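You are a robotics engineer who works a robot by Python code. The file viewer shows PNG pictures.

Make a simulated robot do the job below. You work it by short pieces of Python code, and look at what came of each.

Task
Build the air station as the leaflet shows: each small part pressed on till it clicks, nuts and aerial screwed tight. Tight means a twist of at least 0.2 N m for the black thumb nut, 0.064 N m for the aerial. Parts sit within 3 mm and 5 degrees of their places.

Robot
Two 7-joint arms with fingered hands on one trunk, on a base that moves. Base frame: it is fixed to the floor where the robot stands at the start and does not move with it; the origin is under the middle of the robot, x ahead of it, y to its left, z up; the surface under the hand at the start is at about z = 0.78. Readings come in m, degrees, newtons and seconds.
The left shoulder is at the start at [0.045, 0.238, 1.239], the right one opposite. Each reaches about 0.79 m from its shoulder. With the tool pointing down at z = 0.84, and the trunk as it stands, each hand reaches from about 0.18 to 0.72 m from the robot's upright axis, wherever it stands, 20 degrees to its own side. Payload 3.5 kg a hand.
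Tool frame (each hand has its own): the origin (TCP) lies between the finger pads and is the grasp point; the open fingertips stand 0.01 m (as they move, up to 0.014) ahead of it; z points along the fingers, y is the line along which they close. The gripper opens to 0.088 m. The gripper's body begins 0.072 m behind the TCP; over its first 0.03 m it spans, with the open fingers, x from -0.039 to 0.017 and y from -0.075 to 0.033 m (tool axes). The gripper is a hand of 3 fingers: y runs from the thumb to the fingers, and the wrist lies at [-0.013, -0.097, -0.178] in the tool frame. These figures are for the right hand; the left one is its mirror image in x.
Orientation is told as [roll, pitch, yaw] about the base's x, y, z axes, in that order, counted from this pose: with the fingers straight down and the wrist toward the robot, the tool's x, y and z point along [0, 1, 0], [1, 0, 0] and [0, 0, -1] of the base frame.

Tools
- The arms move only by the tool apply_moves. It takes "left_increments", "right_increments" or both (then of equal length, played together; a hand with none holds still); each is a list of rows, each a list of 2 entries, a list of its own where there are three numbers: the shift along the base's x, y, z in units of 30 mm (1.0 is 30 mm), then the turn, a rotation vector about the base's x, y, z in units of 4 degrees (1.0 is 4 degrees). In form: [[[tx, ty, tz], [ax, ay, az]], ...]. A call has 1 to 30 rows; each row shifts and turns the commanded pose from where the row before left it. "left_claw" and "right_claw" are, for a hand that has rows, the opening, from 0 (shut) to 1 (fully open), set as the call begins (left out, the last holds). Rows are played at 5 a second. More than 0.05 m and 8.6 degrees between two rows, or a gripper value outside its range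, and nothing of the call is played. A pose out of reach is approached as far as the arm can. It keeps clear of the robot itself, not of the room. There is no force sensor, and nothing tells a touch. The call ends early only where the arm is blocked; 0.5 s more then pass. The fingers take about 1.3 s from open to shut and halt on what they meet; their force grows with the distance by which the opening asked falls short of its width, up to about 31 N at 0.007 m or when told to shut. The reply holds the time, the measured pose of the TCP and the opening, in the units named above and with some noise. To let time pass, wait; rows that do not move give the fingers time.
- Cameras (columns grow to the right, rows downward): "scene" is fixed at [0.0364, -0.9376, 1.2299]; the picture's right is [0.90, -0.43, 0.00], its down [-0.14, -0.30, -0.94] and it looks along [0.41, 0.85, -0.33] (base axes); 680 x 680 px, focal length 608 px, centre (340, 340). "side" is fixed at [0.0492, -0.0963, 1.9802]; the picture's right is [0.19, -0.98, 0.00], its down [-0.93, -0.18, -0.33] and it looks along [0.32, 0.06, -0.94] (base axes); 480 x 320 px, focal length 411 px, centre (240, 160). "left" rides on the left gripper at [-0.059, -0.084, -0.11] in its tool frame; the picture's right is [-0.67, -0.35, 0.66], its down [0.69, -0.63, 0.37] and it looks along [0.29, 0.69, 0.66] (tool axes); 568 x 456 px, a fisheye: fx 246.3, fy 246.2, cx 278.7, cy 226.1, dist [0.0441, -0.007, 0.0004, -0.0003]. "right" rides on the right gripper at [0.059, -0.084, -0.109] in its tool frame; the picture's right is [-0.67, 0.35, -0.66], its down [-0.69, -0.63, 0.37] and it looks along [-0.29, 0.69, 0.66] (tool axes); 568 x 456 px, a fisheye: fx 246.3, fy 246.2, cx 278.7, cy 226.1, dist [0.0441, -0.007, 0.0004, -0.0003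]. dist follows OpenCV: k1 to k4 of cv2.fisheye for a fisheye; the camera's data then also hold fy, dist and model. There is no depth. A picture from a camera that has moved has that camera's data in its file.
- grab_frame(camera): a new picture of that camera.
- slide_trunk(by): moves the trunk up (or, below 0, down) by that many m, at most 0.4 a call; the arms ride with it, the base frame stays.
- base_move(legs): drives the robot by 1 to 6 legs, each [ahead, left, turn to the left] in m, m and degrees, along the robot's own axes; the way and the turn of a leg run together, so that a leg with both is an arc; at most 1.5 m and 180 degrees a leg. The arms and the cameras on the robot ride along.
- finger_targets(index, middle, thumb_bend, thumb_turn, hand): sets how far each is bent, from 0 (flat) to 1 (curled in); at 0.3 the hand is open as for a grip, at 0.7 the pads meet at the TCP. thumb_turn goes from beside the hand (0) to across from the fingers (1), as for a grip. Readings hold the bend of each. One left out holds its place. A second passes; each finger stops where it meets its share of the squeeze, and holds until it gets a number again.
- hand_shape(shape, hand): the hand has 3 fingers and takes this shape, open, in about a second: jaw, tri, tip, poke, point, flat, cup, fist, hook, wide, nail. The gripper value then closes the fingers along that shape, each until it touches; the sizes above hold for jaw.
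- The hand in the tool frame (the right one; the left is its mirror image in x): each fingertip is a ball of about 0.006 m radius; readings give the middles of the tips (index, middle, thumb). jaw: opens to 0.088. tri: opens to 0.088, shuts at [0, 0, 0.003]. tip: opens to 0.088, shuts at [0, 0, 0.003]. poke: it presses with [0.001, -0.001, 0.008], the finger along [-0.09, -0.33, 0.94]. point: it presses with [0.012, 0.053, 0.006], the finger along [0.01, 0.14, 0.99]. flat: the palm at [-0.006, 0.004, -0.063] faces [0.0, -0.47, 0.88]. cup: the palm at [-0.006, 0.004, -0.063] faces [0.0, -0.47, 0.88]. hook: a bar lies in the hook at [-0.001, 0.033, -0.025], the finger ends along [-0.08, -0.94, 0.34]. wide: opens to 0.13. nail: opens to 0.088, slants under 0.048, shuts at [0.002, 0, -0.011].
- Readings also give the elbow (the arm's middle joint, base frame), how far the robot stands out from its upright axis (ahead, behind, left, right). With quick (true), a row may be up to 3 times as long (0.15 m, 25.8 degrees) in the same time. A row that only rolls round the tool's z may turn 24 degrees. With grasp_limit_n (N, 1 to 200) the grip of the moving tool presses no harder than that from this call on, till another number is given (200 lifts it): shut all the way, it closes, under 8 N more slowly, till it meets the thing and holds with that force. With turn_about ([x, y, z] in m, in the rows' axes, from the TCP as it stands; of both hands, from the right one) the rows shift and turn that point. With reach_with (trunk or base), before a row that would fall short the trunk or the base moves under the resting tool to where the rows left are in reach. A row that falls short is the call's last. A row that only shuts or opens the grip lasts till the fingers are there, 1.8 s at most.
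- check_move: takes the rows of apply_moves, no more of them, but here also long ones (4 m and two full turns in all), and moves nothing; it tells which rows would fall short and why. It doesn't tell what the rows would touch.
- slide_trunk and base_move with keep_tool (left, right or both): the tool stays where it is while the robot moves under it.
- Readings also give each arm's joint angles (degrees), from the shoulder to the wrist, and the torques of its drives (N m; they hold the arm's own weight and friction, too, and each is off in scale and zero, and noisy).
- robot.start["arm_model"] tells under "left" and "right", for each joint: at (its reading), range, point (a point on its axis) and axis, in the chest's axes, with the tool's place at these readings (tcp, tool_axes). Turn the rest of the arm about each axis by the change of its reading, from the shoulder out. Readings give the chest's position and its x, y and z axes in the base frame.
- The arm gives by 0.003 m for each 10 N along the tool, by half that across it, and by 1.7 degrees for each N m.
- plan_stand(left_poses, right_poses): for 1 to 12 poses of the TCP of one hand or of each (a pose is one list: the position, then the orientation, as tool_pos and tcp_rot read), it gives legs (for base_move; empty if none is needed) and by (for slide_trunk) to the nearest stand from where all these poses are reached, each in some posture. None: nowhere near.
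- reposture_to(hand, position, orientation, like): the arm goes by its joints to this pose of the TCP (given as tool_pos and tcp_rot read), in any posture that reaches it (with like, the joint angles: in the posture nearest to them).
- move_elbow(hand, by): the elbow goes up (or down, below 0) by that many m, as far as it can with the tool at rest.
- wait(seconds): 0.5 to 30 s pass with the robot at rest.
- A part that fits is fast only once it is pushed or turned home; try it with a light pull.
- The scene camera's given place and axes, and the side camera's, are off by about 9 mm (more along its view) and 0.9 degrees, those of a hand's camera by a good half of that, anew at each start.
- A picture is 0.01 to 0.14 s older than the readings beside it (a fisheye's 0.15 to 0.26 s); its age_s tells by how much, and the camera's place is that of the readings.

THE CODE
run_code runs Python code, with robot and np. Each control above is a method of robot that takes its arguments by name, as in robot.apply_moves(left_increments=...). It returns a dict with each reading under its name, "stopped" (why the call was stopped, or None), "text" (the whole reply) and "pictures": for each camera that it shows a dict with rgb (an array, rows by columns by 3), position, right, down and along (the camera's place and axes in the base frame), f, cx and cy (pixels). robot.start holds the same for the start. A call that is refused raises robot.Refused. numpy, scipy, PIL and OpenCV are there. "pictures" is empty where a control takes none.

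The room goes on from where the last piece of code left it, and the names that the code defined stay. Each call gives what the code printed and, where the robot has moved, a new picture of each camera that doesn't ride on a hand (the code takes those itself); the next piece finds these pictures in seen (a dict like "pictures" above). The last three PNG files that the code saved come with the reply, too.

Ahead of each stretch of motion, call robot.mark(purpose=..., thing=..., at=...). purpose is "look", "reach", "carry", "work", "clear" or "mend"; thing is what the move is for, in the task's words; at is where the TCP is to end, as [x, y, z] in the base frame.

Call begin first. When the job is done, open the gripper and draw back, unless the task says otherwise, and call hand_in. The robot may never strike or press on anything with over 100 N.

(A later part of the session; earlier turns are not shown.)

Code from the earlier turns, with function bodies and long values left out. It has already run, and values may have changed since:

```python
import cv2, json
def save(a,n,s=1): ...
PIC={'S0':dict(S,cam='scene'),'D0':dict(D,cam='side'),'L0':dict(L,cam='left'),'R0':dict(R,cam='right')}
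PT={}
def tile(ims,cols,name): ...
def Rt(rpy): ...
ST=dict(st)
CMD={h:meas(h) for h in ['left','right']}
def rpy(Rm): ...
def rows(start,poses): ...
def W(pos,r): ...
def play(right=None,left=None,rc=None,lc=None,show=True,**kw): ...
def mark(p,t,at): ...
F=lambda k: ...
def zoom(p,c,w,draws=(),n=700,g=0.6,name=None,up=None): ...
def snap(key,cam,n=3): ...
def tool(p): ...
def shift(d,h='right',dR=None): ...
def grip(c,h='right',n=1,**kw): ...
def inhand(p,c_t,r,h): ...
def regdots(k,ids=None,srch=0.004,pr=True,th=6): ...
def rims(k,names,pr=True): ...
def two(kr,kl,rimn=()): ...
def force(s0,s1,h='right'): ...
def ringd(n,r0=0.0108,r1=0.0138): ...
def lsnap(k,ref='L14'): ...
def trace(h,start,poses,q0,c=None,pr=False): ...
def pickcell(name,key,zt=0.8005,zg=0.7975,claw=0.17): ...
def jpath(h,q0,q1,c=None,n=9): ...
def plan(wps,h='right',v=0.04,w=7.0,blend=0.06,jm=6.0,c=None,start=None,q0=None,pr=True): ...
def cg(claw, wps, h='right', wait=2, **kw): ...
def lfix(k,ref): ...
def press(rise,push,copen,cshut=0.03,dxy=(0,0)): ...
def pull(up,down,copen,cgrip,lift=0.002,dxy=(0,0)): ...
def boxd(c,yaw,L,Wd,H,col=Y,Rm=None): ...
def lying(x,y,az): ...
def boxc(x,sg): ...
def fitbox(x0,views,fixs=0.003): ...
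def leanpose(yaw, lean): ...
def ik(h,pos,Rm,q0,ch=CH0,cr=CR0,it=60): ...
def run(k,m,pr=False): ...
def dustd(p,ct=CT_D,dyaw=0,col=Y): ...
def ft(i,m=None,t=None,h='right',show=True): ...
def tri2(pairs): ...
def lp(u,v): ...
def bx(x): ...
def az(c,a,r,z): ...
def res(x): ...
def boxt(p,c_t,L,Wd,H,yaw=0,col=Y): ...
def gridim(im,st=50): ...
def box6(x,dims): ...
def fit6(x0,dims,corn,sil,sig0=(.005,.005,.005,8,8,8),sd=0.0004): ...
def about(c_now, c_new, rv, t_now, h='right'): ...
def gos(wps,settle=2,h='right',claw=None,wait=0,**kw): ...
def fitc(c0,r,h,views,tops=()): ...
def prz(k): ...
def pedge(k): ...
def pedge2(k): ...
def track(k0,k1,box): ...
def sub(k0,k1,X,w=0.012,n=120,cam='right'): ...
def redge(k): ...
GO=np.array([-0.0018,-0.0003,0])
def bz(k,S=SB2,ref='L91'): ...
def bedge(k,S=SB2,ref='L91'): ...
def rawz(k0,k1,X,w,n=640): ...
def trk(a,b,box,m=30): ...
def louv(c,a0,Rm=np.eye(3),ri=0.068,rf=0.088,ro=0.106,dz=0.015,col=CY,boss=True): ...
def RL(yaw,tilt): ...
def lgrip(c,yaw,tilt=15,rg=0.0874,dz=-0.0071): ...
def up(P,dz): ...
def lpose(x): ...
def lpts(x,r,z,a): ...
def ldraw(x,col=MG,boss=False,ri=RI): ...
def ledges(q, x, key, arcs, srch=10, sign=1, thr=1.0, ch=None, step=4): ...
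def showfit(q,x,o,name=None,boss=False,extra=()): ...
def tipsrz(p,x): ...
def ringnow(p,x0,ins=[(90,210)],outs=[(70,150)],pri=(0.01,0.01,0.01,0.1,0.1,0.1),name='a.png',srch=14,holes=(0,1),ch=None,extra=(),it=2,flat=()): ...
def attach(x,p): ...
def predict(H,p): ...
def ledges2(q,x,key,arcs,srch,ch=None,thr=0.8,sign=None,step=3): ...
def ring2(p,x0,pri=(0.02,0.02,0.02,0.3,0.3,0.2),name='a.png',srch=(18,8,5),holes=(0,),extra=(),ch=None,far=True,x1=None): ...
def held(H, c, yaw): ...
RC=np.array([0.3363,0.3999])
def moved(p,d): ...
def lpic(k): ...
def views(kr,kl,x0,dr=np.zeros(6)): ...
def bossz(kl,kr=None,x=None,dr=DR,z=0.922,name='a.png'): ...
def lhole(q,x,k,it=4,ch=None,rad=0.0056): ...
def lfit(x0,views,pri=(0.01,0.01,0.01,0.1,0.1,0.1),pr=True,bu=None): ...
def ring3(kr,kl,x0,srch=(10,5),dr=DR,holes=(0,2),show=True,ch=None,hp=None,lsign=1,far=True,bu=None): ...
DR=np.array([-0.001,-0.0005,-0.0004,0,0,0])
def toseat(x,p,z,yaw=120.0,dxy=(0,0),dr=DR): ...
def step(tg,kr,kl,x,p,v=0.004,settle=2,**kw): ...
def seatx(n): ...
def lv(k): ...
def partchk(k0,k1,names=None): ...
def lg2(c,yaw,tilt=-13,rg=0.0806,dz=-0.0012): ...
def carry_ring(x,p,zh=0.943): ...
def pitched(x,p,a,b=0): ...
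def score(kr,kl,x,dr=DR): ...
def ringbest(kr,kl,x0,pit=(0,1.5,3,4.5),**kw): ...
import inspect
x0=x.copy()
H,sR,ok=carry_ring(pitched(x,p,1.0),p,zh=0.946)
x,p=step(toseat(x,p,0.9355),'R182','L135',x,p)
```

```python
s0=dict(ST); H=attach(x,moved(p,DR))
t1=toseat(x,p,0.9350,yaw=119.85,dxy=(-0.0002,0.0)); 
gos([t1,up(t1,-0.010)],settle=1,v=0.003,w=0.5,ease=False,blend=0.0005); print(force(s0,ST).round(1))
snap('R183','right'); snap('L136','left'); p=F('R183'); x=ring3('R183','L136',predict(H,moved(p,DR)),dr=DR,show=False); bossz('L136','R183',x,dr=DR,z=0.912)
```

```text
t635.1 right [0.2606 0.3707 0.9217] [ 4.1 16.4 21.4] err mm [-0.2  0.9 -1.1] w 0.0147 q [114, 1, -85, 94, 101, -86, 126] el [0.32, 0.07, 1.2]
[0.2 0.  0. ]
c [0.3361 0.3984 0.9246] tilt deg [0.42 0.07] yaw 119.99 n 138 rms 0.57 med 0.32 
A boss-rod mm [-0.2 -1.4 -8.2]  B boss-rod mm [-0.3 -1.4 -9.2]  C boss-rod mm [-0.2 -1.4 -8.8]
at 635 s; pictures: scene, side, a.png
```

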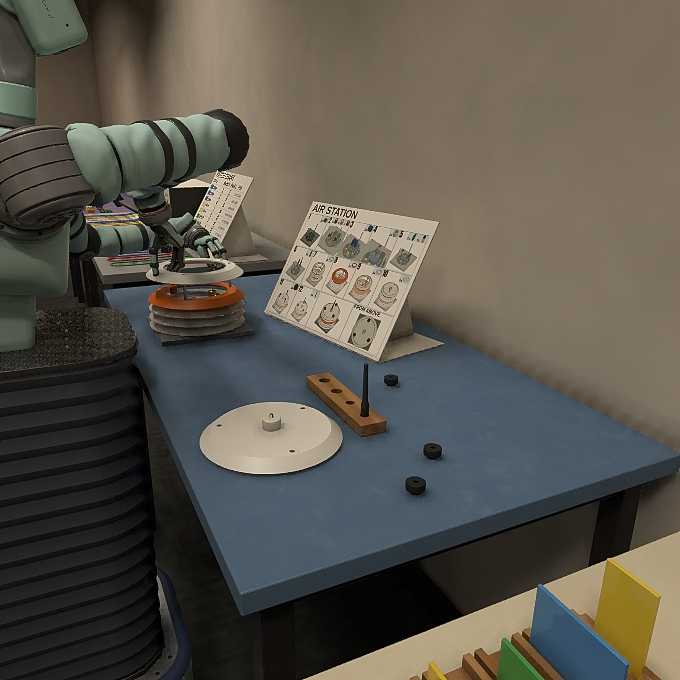

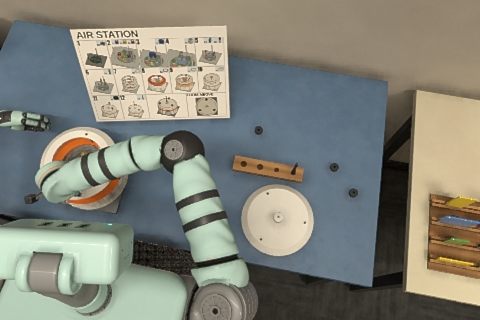

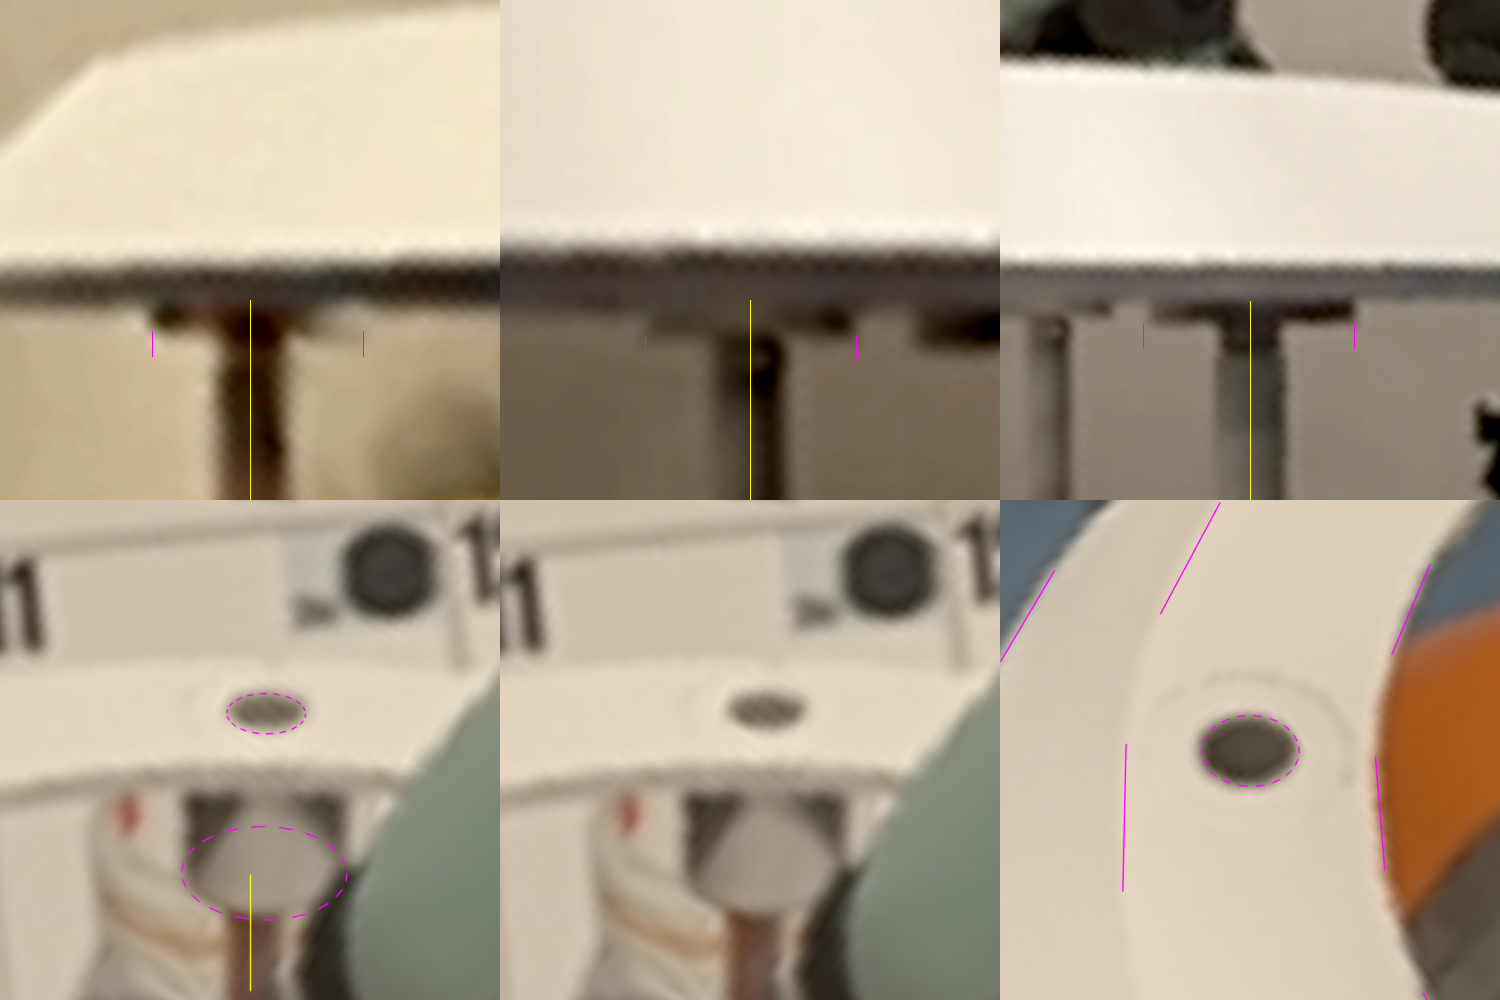

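```python
tg=toseat(x,p,0.8872,dxy=(0,0.0)); mark('carry','white louvre',tg[0])
x,p=step(tg,'R184','L137',x,p,v=0.007,settle=1)
tile([zoom(moved(p,DR),0.5*x[:3]+0.5*tool(p)[0],0.28,ldraw(x),n=750,g=0.8)['im'],zoom(lpic('L137'),np.array([*RC,0.87]),0.26,ldraw(seatx(5)),n=750,g=0.8)['im']],2,'a.png')
```

```text
t636.6 right [0.2588 0.3726 0.8849] [ 3.7 16.5 21.3] err mm [-2.3  1.3 -0.7] w 0.0147 q [111, -2, -89, 92, 97, -84, 127] el [0.31, 0.07, 1.18]
force [ 1.3  0.6 -0.8]
c [0.3348 0.3997 0.888 ] tilt deg [-0.5  -0.27] yaw 119.99 n 113 rms 0.69 med 0.34 
A boss-rod mm [ -1.4  -0.3 -46. ]  B boss-rod mm [ -1.5  -0.3 -44.9]  C boss-rod mm [ -1.4  -0.3 -44.9]
at 637 s; pictures: scene, side, a.png
```

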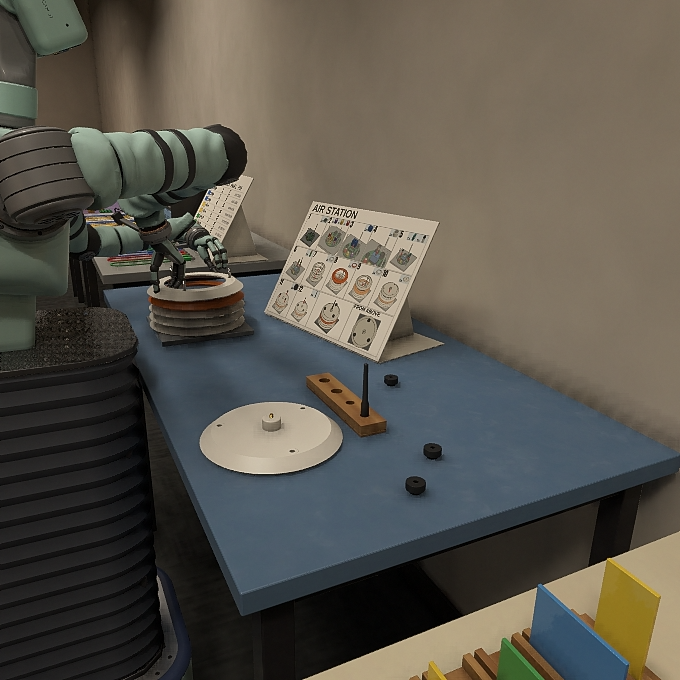

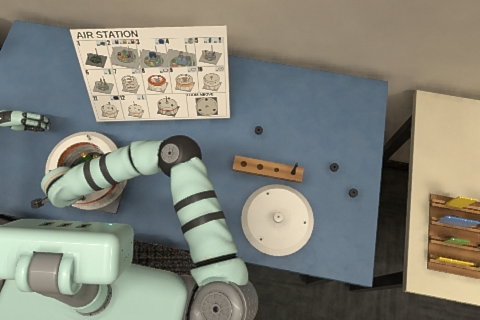

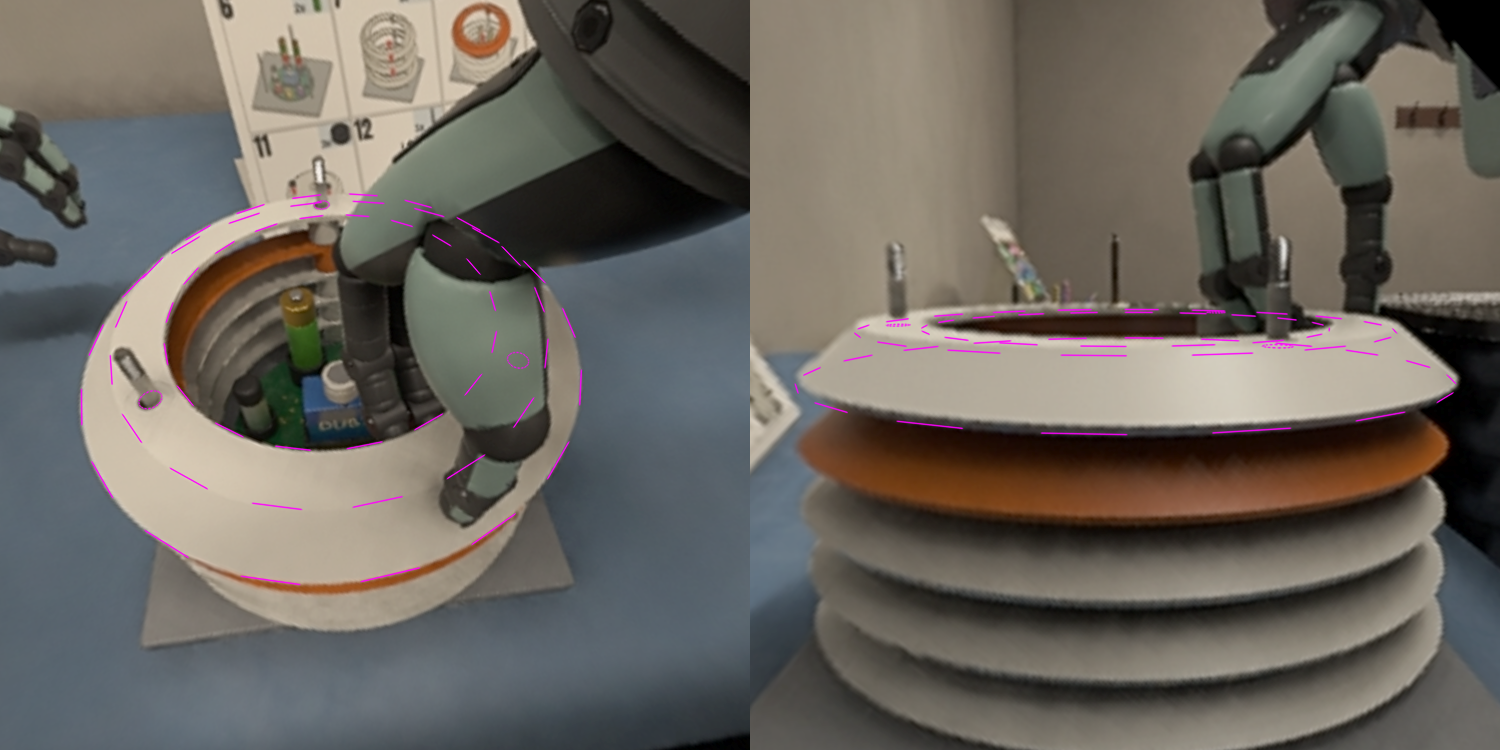

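```python
play(right=[shift([0.0005,0,-0.001])],show=False)
mark('clear','white louvre',CMD['right'][0]+[0,0,0.05])
play(right=[shift([0,0,0.0]),shift([0,0,0.001]),shift([0,0,0.003])],rc=0.42,grasp_limit_n=200,show=False)
gos([shift([0.001,0,0.03])],settle=2,v=0.009,ease=False)
snap('R185','right'); snap('L138','left'); p=F('R185'); x=ring3('R185','L138',seatx(5),dr=DR,show=False)
zoom(lpic('L138'),np.array([*RC,0.87]),0.26,ldraw(seatx(5)),n=1000,g=0.8,name='b.png');
zoom(moved(p,DR),np.array([*RC,0.84]),0.2,(),n=1200,g=0.8,name='c.png');
print(list(PIC.keys())[:20], PT)
```

```text
t640.2 right [0.2616 0.3729 0.9187] [ 3.7 16.5 21.3] err mm [-1.   1.6  1.1] w 0.0379 q [114, 0, -86, 93, 101, -86, 126] el [0.31, 0.07, 1.2]
c [0.337  0.4002 0.8885] tilt deg [-0.18 -0.09] yaw 118.78 n 139 rms 2.18 med 0.60 
A boss-rod mm [  2.2   1.1 -45.1]  B boss-rod mm [ -0.7   1.1 -44.7]  C boss-rod mm [  0.7  -1.4 -44.7]  
['S0', 'D0', 'L0', 'R0', 'L1', 'R1', 'L2', 'R2', 'S2', 'R3', 'L3', 'R4', 'L4', 'R5', 'T0', 'T1', 'T2', 'T3', 'R6', 'R7'] {'aer': array([ 0.4536, -0.1853,  0.8859]), 'bat1': array([ 0.453 , -0.0361,  0.8504]), 'bat2': array([ 0.4531, -0.0863,  0.85  ]), 'cap': array([ 0.5876, -0.4434,  0.7931]), 'dust': array([ 0.3388, -0.3734,  0.824 ]), 'nut1': array([ 0.5742, -0.0596,  0.7955]), 'nut2': array([ 0.4975, -0.3056,  0.7955]), 'nut3': array([ 0.4283, -0.37  ,  0.7955]), 'oh1': array([0.4259, 0.1853, 0.7994]), 'oh2': array([0.3444, 0.0776, 0.7994]), 'oh3': array([0.2915, 0.2019, 0.7994]), 'pl0': array([0.4337, 0.4994, 0.7931]), 'pl1': array([0.4344, 0.3007, 0.7931]), 'pl2': array([0.2365, 0.3009, 0.7931]), 'probe': array([ 0.4522, -0.1364,  0.8267]), 'pur': array([ 0.2613, -0.3635,  0.8005]), 'red': array([ 0.2168, -0.2744,  0.8005]), 'rh1': array([ 0.3767, -0.1217,  0.7995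]), 'rh2': array([ 0.3119, -0.2402,  0.7995]), 'rh3': array([ 0.2415, -0.1251,  0.7995]), 'rodA': array([0.2961, 0.4675, 0.9142]), 'rodB': array([0.2962, 0.3323, 0.9142]), 'rodB0': array([0.2972, 0.3322, 0.7931]), 'rodC': array([0.4132, 0.4002, 0.9142]), 'rodC0': array([0.4142, 0.4   , 0.7931]), 'stud': array([ 0.31  , -0.1634,  0.8214]), 'wh1': array([ 0.7408, -0.2112,  0.8566]), 'wh2': array([ 0.6709, -0.327 ,  0.8566]), 'wh3': array([ 0.6056, -0.2086,  0.8566]), 'yel': array([ 0.2632, -0.4239,  0.8006]), 'd0': array([0.3713, 0.3583, 0.7985]), 'd1': array([0.3615, 0.4005, 0.7985]), 'd2': array([0.3558, 0.4034, 0.7985]), 'd3': array([0.3538, 0.3953, 0.7985]), 'd4': array([0.3593, 0.4352, 0.7985]), 'd5': array([0.356 , 0.428 , 0.7985]), 'd6': array([0.3243, 0.4346, 0.7985]), 'd7': array([0.3227, 0.4495, 0.7985]), 'd8': array([0.3129, 0.3989, 0.7985]), 'd9': array([0.3333, 0.4072, 0.7985]), 'pl3': array([0.2364, 0.4982, 0.7931]), 'rodA0': array([0.2973, 0.4676, 0.7931]), 's_b1': array([0.3751, 0.4192, 0.8161]), 's_b2': array([0.3757, 0.3809, 0.8161]), 's_probe': array([0.3394, 0.4477, 0.8075]), 's_pur': array([0.3006, 0.3669, 0.8041]), 's_red': array([0.3006, 0.433 , 0.8041]), 's_yel': array([0.2885, 0.4001, 0.8041]), 'tip_R2_0': array([ 0.5947, -0.3994,  1.1397]), 'tip_R2_1': array([ 0.5965, -0.4132,  1.1392]), 'tip_R0_0': array([ 0.3864, -0.4291,  1.1735]), 'tip_R0_1': array([ 0.3864, -0.4434,  1.1731]), 'tip_S2_0': array([ 0.5944, -0.3995,  1.1397]), 'tip_S2_1': array([ 0.5966, -0.4128,  1.139 ]), 'tip_S2_2': array([ 0.5419, -0.4039,  1.1398]), 'tip_S0_0': array([ 0.3861, -0.4287,  1.1736]), 'tip_S0_1': array([ 0.3869, -0.4433,  1.1732]), 'tip_S0_2': array([ 0.2869, -0.4344,  1.1747]), 'tip_L2_0': array([0.415 , 0.5659, 1.0487]), 'tip_L2_1': array([0.4261, 0.5751, 1.0487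]), 'tip_L0_0': array([0.5476, 0.2481, 1.1642]), 'tip_L0_1': array([0.5492, 0.2618, 1.1624]), 'pur_old': array([ 0.7055, -0.3909,  0.8006]), 'yel_old': array([ 0.2716, -0.4086,  0.8006]), 'd10': array([0.3098, 0.4505, 0.7985]), 'd11': array([0.3032, 0.4503, 0.7985]), 'd12': array([0.2901, 0.4156, 0.7985]), 'd13': array([0.3413, 0.4249, 0.7984]), 'd14': array([0.3497, 0.4308, 0.7985]), 'd15': array([0.3588, 0.4164, 0.7985]), 'red_old': array([ 0.2537, -0.3126,  0.8006]), 's_dust': array([0.3352, 0.3999, 0.8034]), 's_radio': array([0.341 , 0.3512, 0.8054]), 'c_red': array([0.3009, 0.4328, 0.8177]), 'c_yel': array([0.2892, 0.3997, 0.8172]), 'c_pur': array([0.3012, 0.3669, 0.8174]), 'cap_old': array([ 0.6263, -0.4123,  0.7933])}
at 640 s; pictures: scene, side, b.png, c.png
```

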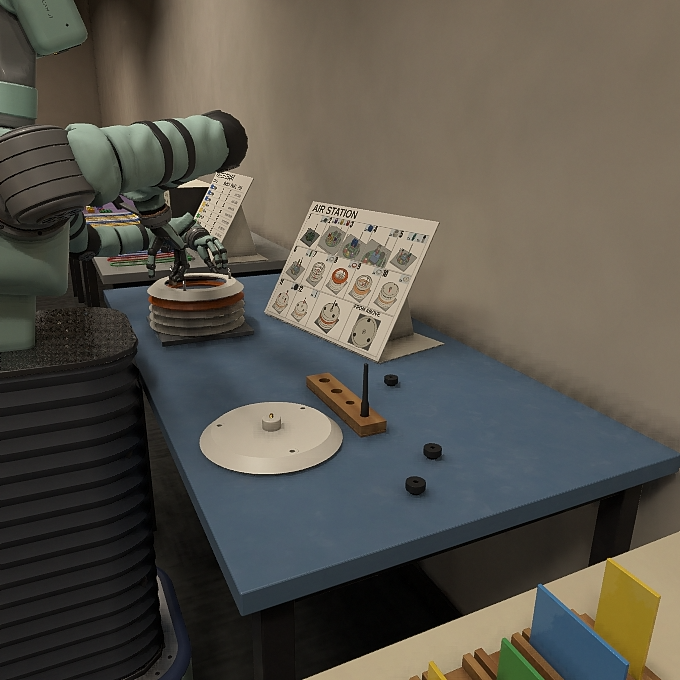

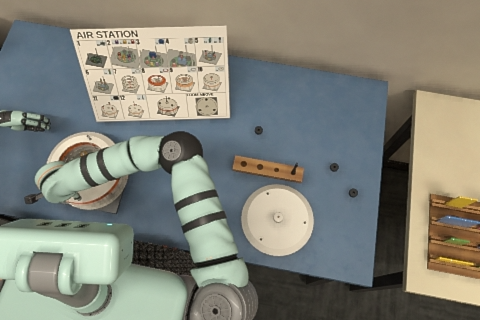

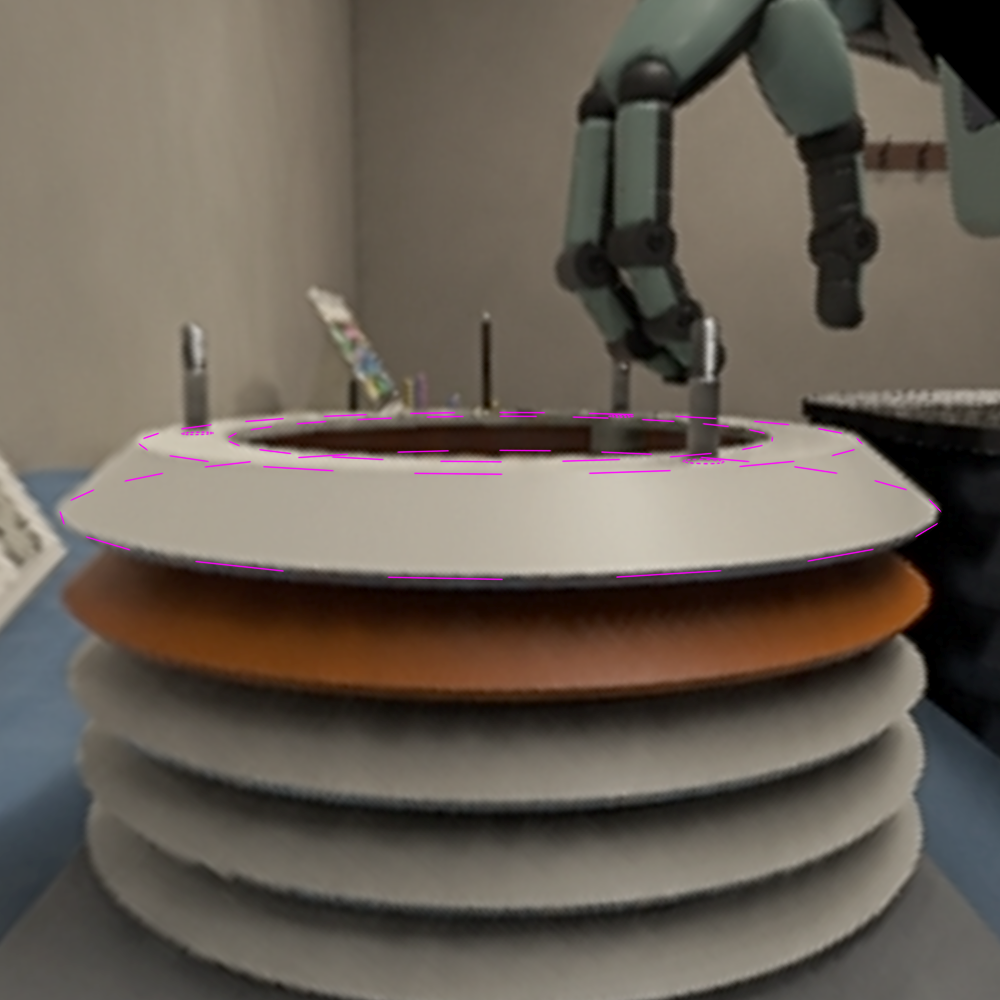

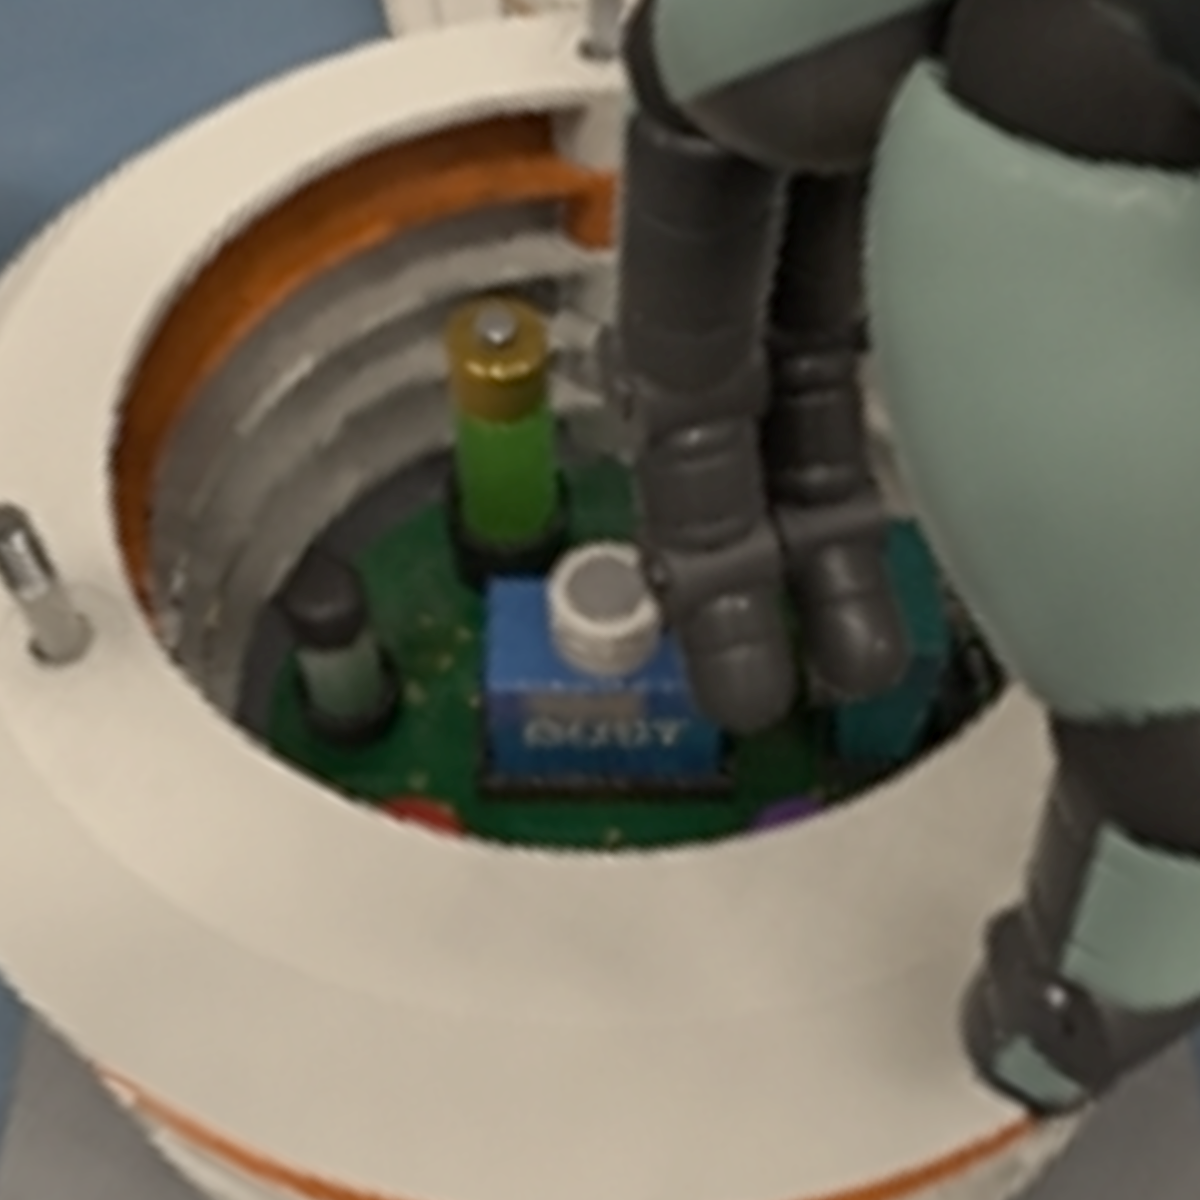

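```python
a=zoom(F('R170'),np.array([0.565,0.2,0.835]),0.26,(),n=1400,g=0.8,name='a.png')
b=zoom(F('R59'),np.array([0.60,0.25,0.90]),0.5,(),n=1400,g=0.8,name='b.png')
S=seen['scene']['rgb']; im=cv2.resize(S[350:510,185:445],None,fx=5.5,fy=5.5,interpolation=cv2.INTER_CUBIC); save(im,'c.png')
```

```text
at 640 s; pictures: a.png, b.png, c.png
```

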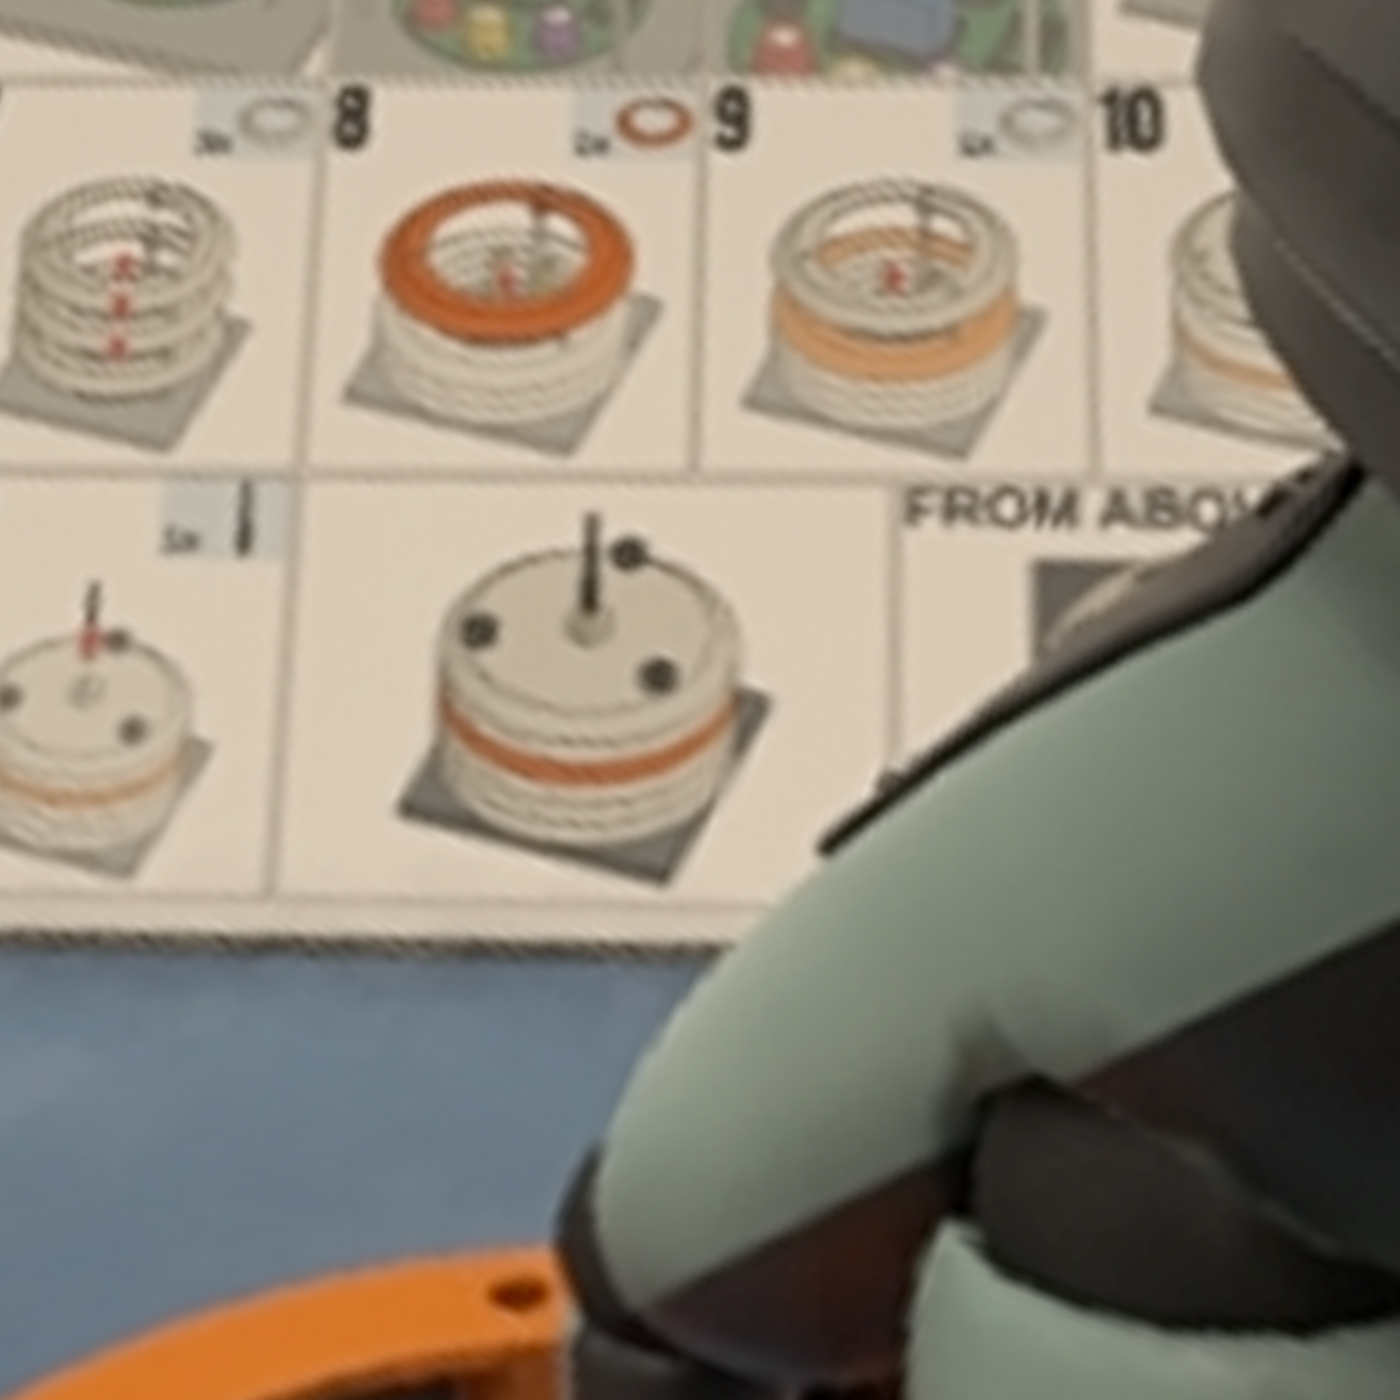

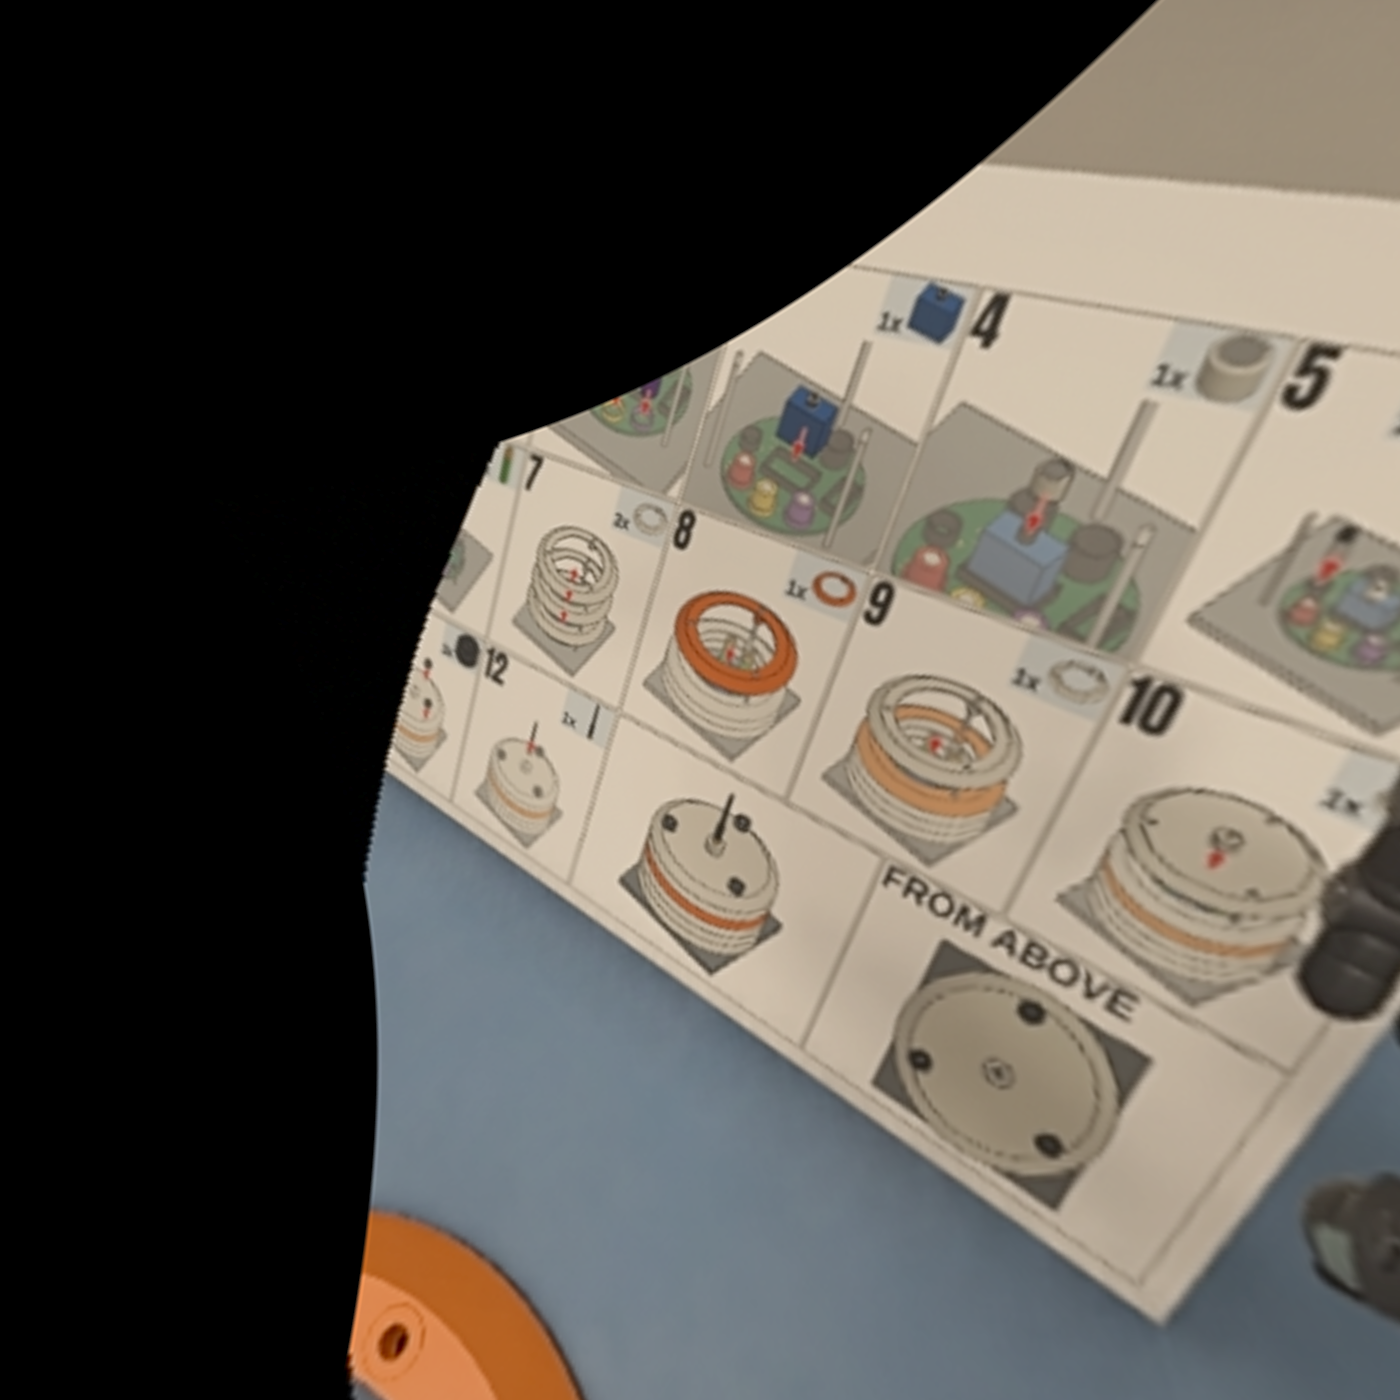

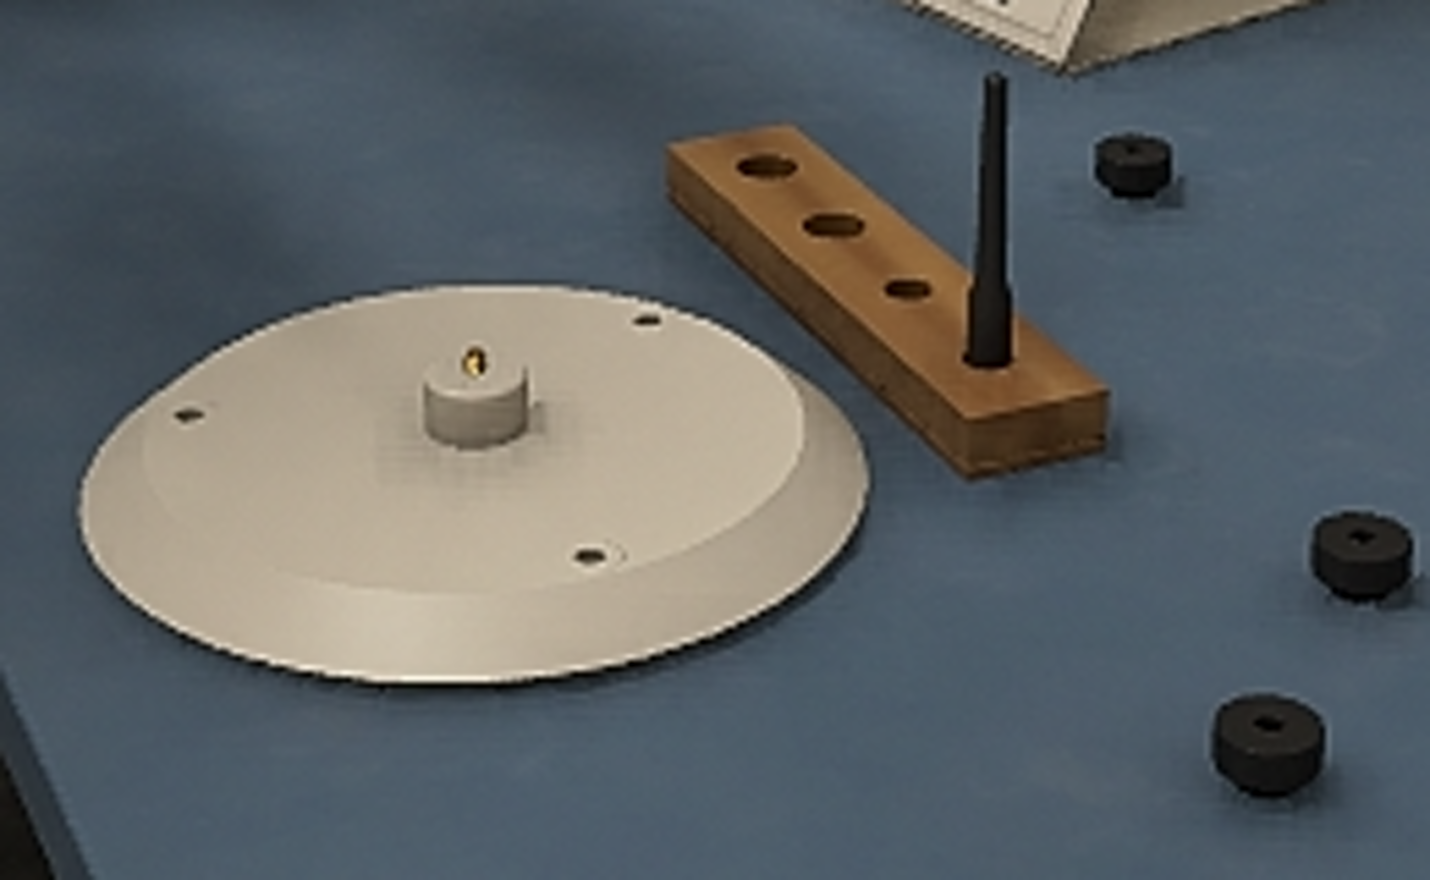

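```python
M=robot.start['arm_model']['right']; print(M.keys() if isinstance(M,dict) else type(M))
import json; print(json.dumps(M)[:2500])
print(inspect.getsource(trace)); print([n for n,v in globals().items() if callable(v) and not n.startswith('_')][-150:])
print(ST["right joints allow a turn about the tool's z of"])
```

```text
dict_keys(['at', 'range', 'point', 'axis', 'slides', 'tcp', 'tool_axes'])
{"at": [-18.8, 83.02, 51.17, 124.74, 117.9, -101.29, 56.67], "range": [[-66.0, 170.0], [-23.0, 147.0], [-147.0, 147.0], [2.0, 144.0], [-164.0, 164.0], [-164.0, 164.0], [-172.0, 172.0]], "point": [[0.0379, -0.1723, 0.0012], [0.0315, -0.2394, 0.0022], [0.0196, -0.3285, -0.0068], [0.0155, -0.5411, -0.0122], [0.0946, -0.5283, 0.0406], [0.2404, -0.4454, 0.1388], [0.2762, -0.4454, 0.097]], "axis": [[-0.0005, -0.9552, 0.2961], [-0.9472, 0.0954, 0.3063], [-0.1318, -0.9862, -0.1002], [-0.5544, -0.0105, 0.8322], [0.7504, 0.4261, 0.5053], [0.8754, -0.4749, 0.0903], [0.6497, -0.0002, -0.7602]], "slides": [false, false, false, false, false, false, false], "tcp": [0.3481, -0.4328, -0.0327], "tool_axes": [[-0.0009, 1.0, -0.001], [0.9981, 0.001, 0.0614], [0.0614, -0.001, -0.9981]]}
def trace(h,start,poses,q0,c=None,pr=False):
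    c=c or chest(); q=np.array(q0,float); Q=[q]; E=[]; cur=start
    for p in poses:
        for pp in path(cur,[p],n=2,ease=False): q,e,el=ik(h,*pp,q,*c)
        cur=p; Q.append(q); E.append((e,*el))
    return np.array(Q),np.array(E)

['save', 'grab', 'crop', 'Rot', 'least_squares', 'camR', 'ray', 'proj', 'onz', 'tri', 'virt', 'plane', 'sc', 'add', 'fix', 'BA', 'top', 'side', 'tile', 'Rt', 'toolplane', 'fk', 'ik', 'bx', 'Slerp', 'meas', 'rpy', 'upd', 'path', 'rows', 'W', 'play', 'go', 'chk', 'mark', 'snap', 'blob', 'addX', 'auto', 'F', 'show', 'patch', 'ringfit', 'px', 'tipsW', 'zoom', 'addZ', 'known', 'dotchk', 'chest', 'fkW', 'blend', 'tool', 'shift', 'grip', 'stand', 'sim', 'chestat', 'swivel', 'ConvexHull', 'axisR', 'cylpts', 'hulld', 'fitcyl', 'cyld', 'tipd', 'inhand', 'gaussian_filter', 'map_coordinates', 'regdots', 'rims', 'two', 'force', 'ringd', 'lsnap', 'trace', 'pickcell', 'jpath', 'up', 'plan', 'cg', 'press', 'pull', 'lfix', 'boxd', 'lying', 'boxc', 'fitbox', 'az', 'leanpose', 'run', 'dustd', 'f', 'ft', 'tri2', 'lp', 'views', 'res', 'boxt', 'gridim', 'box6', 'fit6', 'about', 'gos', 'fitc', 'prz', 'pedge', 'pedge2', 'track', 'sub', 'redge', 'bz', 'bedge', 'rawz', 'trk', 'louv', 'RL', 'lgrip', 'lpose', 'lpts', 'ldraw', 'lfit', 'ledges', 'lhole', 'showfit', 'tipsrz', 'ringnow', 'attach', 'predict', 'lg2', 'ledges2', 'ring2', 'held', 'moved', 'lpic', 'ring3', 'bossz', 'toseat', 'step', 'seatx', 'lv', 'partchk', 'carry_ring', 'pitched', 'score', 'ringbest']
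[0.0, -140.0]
at 640 s; pictures: none, as the robot has not moved
```

```python
TA=np.array(M['tool_axes']); a7=TA@np.array(M['axis'][6]); p7=TA@(np.array(M['point'][6])-np.array(M['tcp'])); print('axis7 tool',a7,'point',p7,'closest to tcp',p7-a7*(p7@a7), 'angle',np.degrees(np.arccos(a7[2])))
```

```text
axis7 tool [-0.      0.6018  0.7986] point [-0.0127 -0.0638 -0.1339] closest to tcp [-0.0127  0.0236 -0.0178] angle 36.9988680026033
at 640 s; pictures: none, as the robot has not moved
```

```python
RFC=np.array([0.310,-0.163,0.7995])
def rg(c,yaw,pit=0,dz=0.0098):
    Rm=Rt((0,pit,yaw)); return (np.array(c,float)+[0,0,dz]-Rm@np.array([GO[0],GO[1],0]),Rm)
for yaw in (35,45,55,65,75):
    G=rg(RFC,yaw); P=rg([*RC,0.9075],yaw-31.3)
    wR=[shift([0,0,0.025]),W((0.30,0.24,0.95),(0,8,30)),W((0.33,0.0,0.92),(0,0,yaw-5)),up(G,0.06),G,up(G,0.07),rg((0.36,0.0,0.93),yaw-10),rg((0.35,0.24,0.955),yaw-25),up(P,0.04),P]
    print(yaw); sR=plan(wR[:5],v=0.04,w=7,blend=0.03); sR=plan(wR,v=0.04,w=7,blend=0.0)
    try: print(robot.check_move(right_increments=rows(CMD['right'],wR))['text'][:400])
    except Exception as e: print(e)
```

```text
35
rows 83 q2 max 110 q range [80, 0, -147, 93, 10, -87, 42] [153, 110, -84, 144, 103, -16, 172] end [80, 101, -120, 133, 10, -17, 77] ikerr 0.0187 elbow z min 1.20 end el [ 0.11 -0.37  1.2 ]
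rows 135 q2 max 114 q range [82, -13, -147, 76, 12, -87, 30] [152, 114, -84, 144, 117, -16, 172] end [140, -13, -108, 76, 112, -68, 135] ikerr 0.0182 elbow z min 1.20 end el [0.23 0.15 1.26]
right hand would fall short: row 3, 4, 5, 6, 7, 9, 10 (row 3: joint 4, 6 at its end (1 is at the shoulder); short by 0.085 m and 3.0 degrees; no clear posture reaches the last pose from here; it does with the base 0.071 m ahead and 0.071 to the left; it does with the tool turned by [10.0, 11.0, 0.0] degrees about the base axes; with reach_with the robot looks for a place from which the rows are in
45
rows 77 q2 max 56 q range [-6, 0, -90, 93, 72, -164, -3] [116, 56, 21, 144, 109, -79, 126] end [-6, 27, 20, 128, 95, -109, -3] ikerr 0.0060 elbow z min 0.85 end el [-0.01 -0.23  0.87]
rows 111 q2 max 57 q range [-6, -13, -90, 81, 72, -164, -2] [116, 57, 22, 144, 109, -78, 132] end [88, -11, -68, 81, 75, -120, 128] ikerr 0.0058 elbow z min 0.85 end el [0.29 0.08 1.07]
right hand would fall short: row 3, 4, 5, 6 (row 3: joint 4, 6 at its end (1 is at the shoulder); short by 0.073 m and 4.0 degrees; the last pose is in reach with the trunk moved by -0.05 m; with reach_with the robot looks for a place from which the rows are in reach)
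right fingertips at the last pose, as now bent (base frame): [[0.357, 0.414, 0.914], [0.361, 0.401, 0.914], [0.31, 0.398, 0.915]]
55
rows 58 q2 max 61 q range [-3, 0, -88, 93, 71, -123, -9] [116, 61, 21, 144, 111, -72, 126] end [-3, 29, 20, 124, 103, -114, -9] ikerr 0.0001 elbow z min 0.88 end el [-0.   -0.24  0.88]
rows 84 q2 max 61 q range [-3, -12, -88, 84, 69, -139, -8] [116, 61, 22, 144, 113, -74, 126] end [84, -10, -66, 84, 69, -115, 114] ikerr 0.0004 elbow z min 0.88 end el [0.3  0.07 1.05]
every row is in reach
right fingertips at the last pose, as now bent (base frame): [[0.354, 0.418, 0.914], [0.361, 0.405, 0.914], [0.311, 0.394, 0.915]]
65
rows 44 q2 max 107 q range [63, 0, -97, 93, 71, -87, -63] [116, 107, -83, 144, 131, -21, 126] end [63, 100, -97, 123, 131, -21, -63] ikerr 0.0001 elbow z min 1.18 end el [ 0.11 -0.37  1.19]
rows 83 q2 max 110 q range [63, 0, -97, 87, 71, -87, -63] [116, 110, -82, 144, 134, -21, 126] end [108, 0, -85, 87, 79, -82, 110] ikerr 0.0001 elbow z min 1.16 end el [0.32 0.06 1.16]
every row is in reach
right fingertips at the last pose, as now bent (base frame): [[0.352, 0.421, 0.914], [0.36, 0.41, 0.914], [0.313, 0.39, 0.915]]
75
rows 45 q2 max 105 q range [64, 0, -95, 93, 74, -87, -74] [116, 105, -84, 142, 140, -30, 126] end [64, 99, -95, 120, 140, -30, -74] ikerr 0.0001 elbow z min 1.18 end el [ 0.12 -0.37  1.19]
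rows 82 q2 max 107 q range [64, 0, -95, 89, 74, -87, -73] [116, 107, -83, 142, 142, -30, 126] end [108, 2, -87, 89, 77, -72, 98] ikerr 0.0001 elbow z min 1.17 end el [0.33 0.05 1.17]
every row is in reach
right fingertips at the last pose, as now bent (base frame): [[0.348, 0.424, 0.914], [0.358, 0.414, 0.914], [0.316, 0.386, 0.915]]
at 640 s; pictures: scene, side
```

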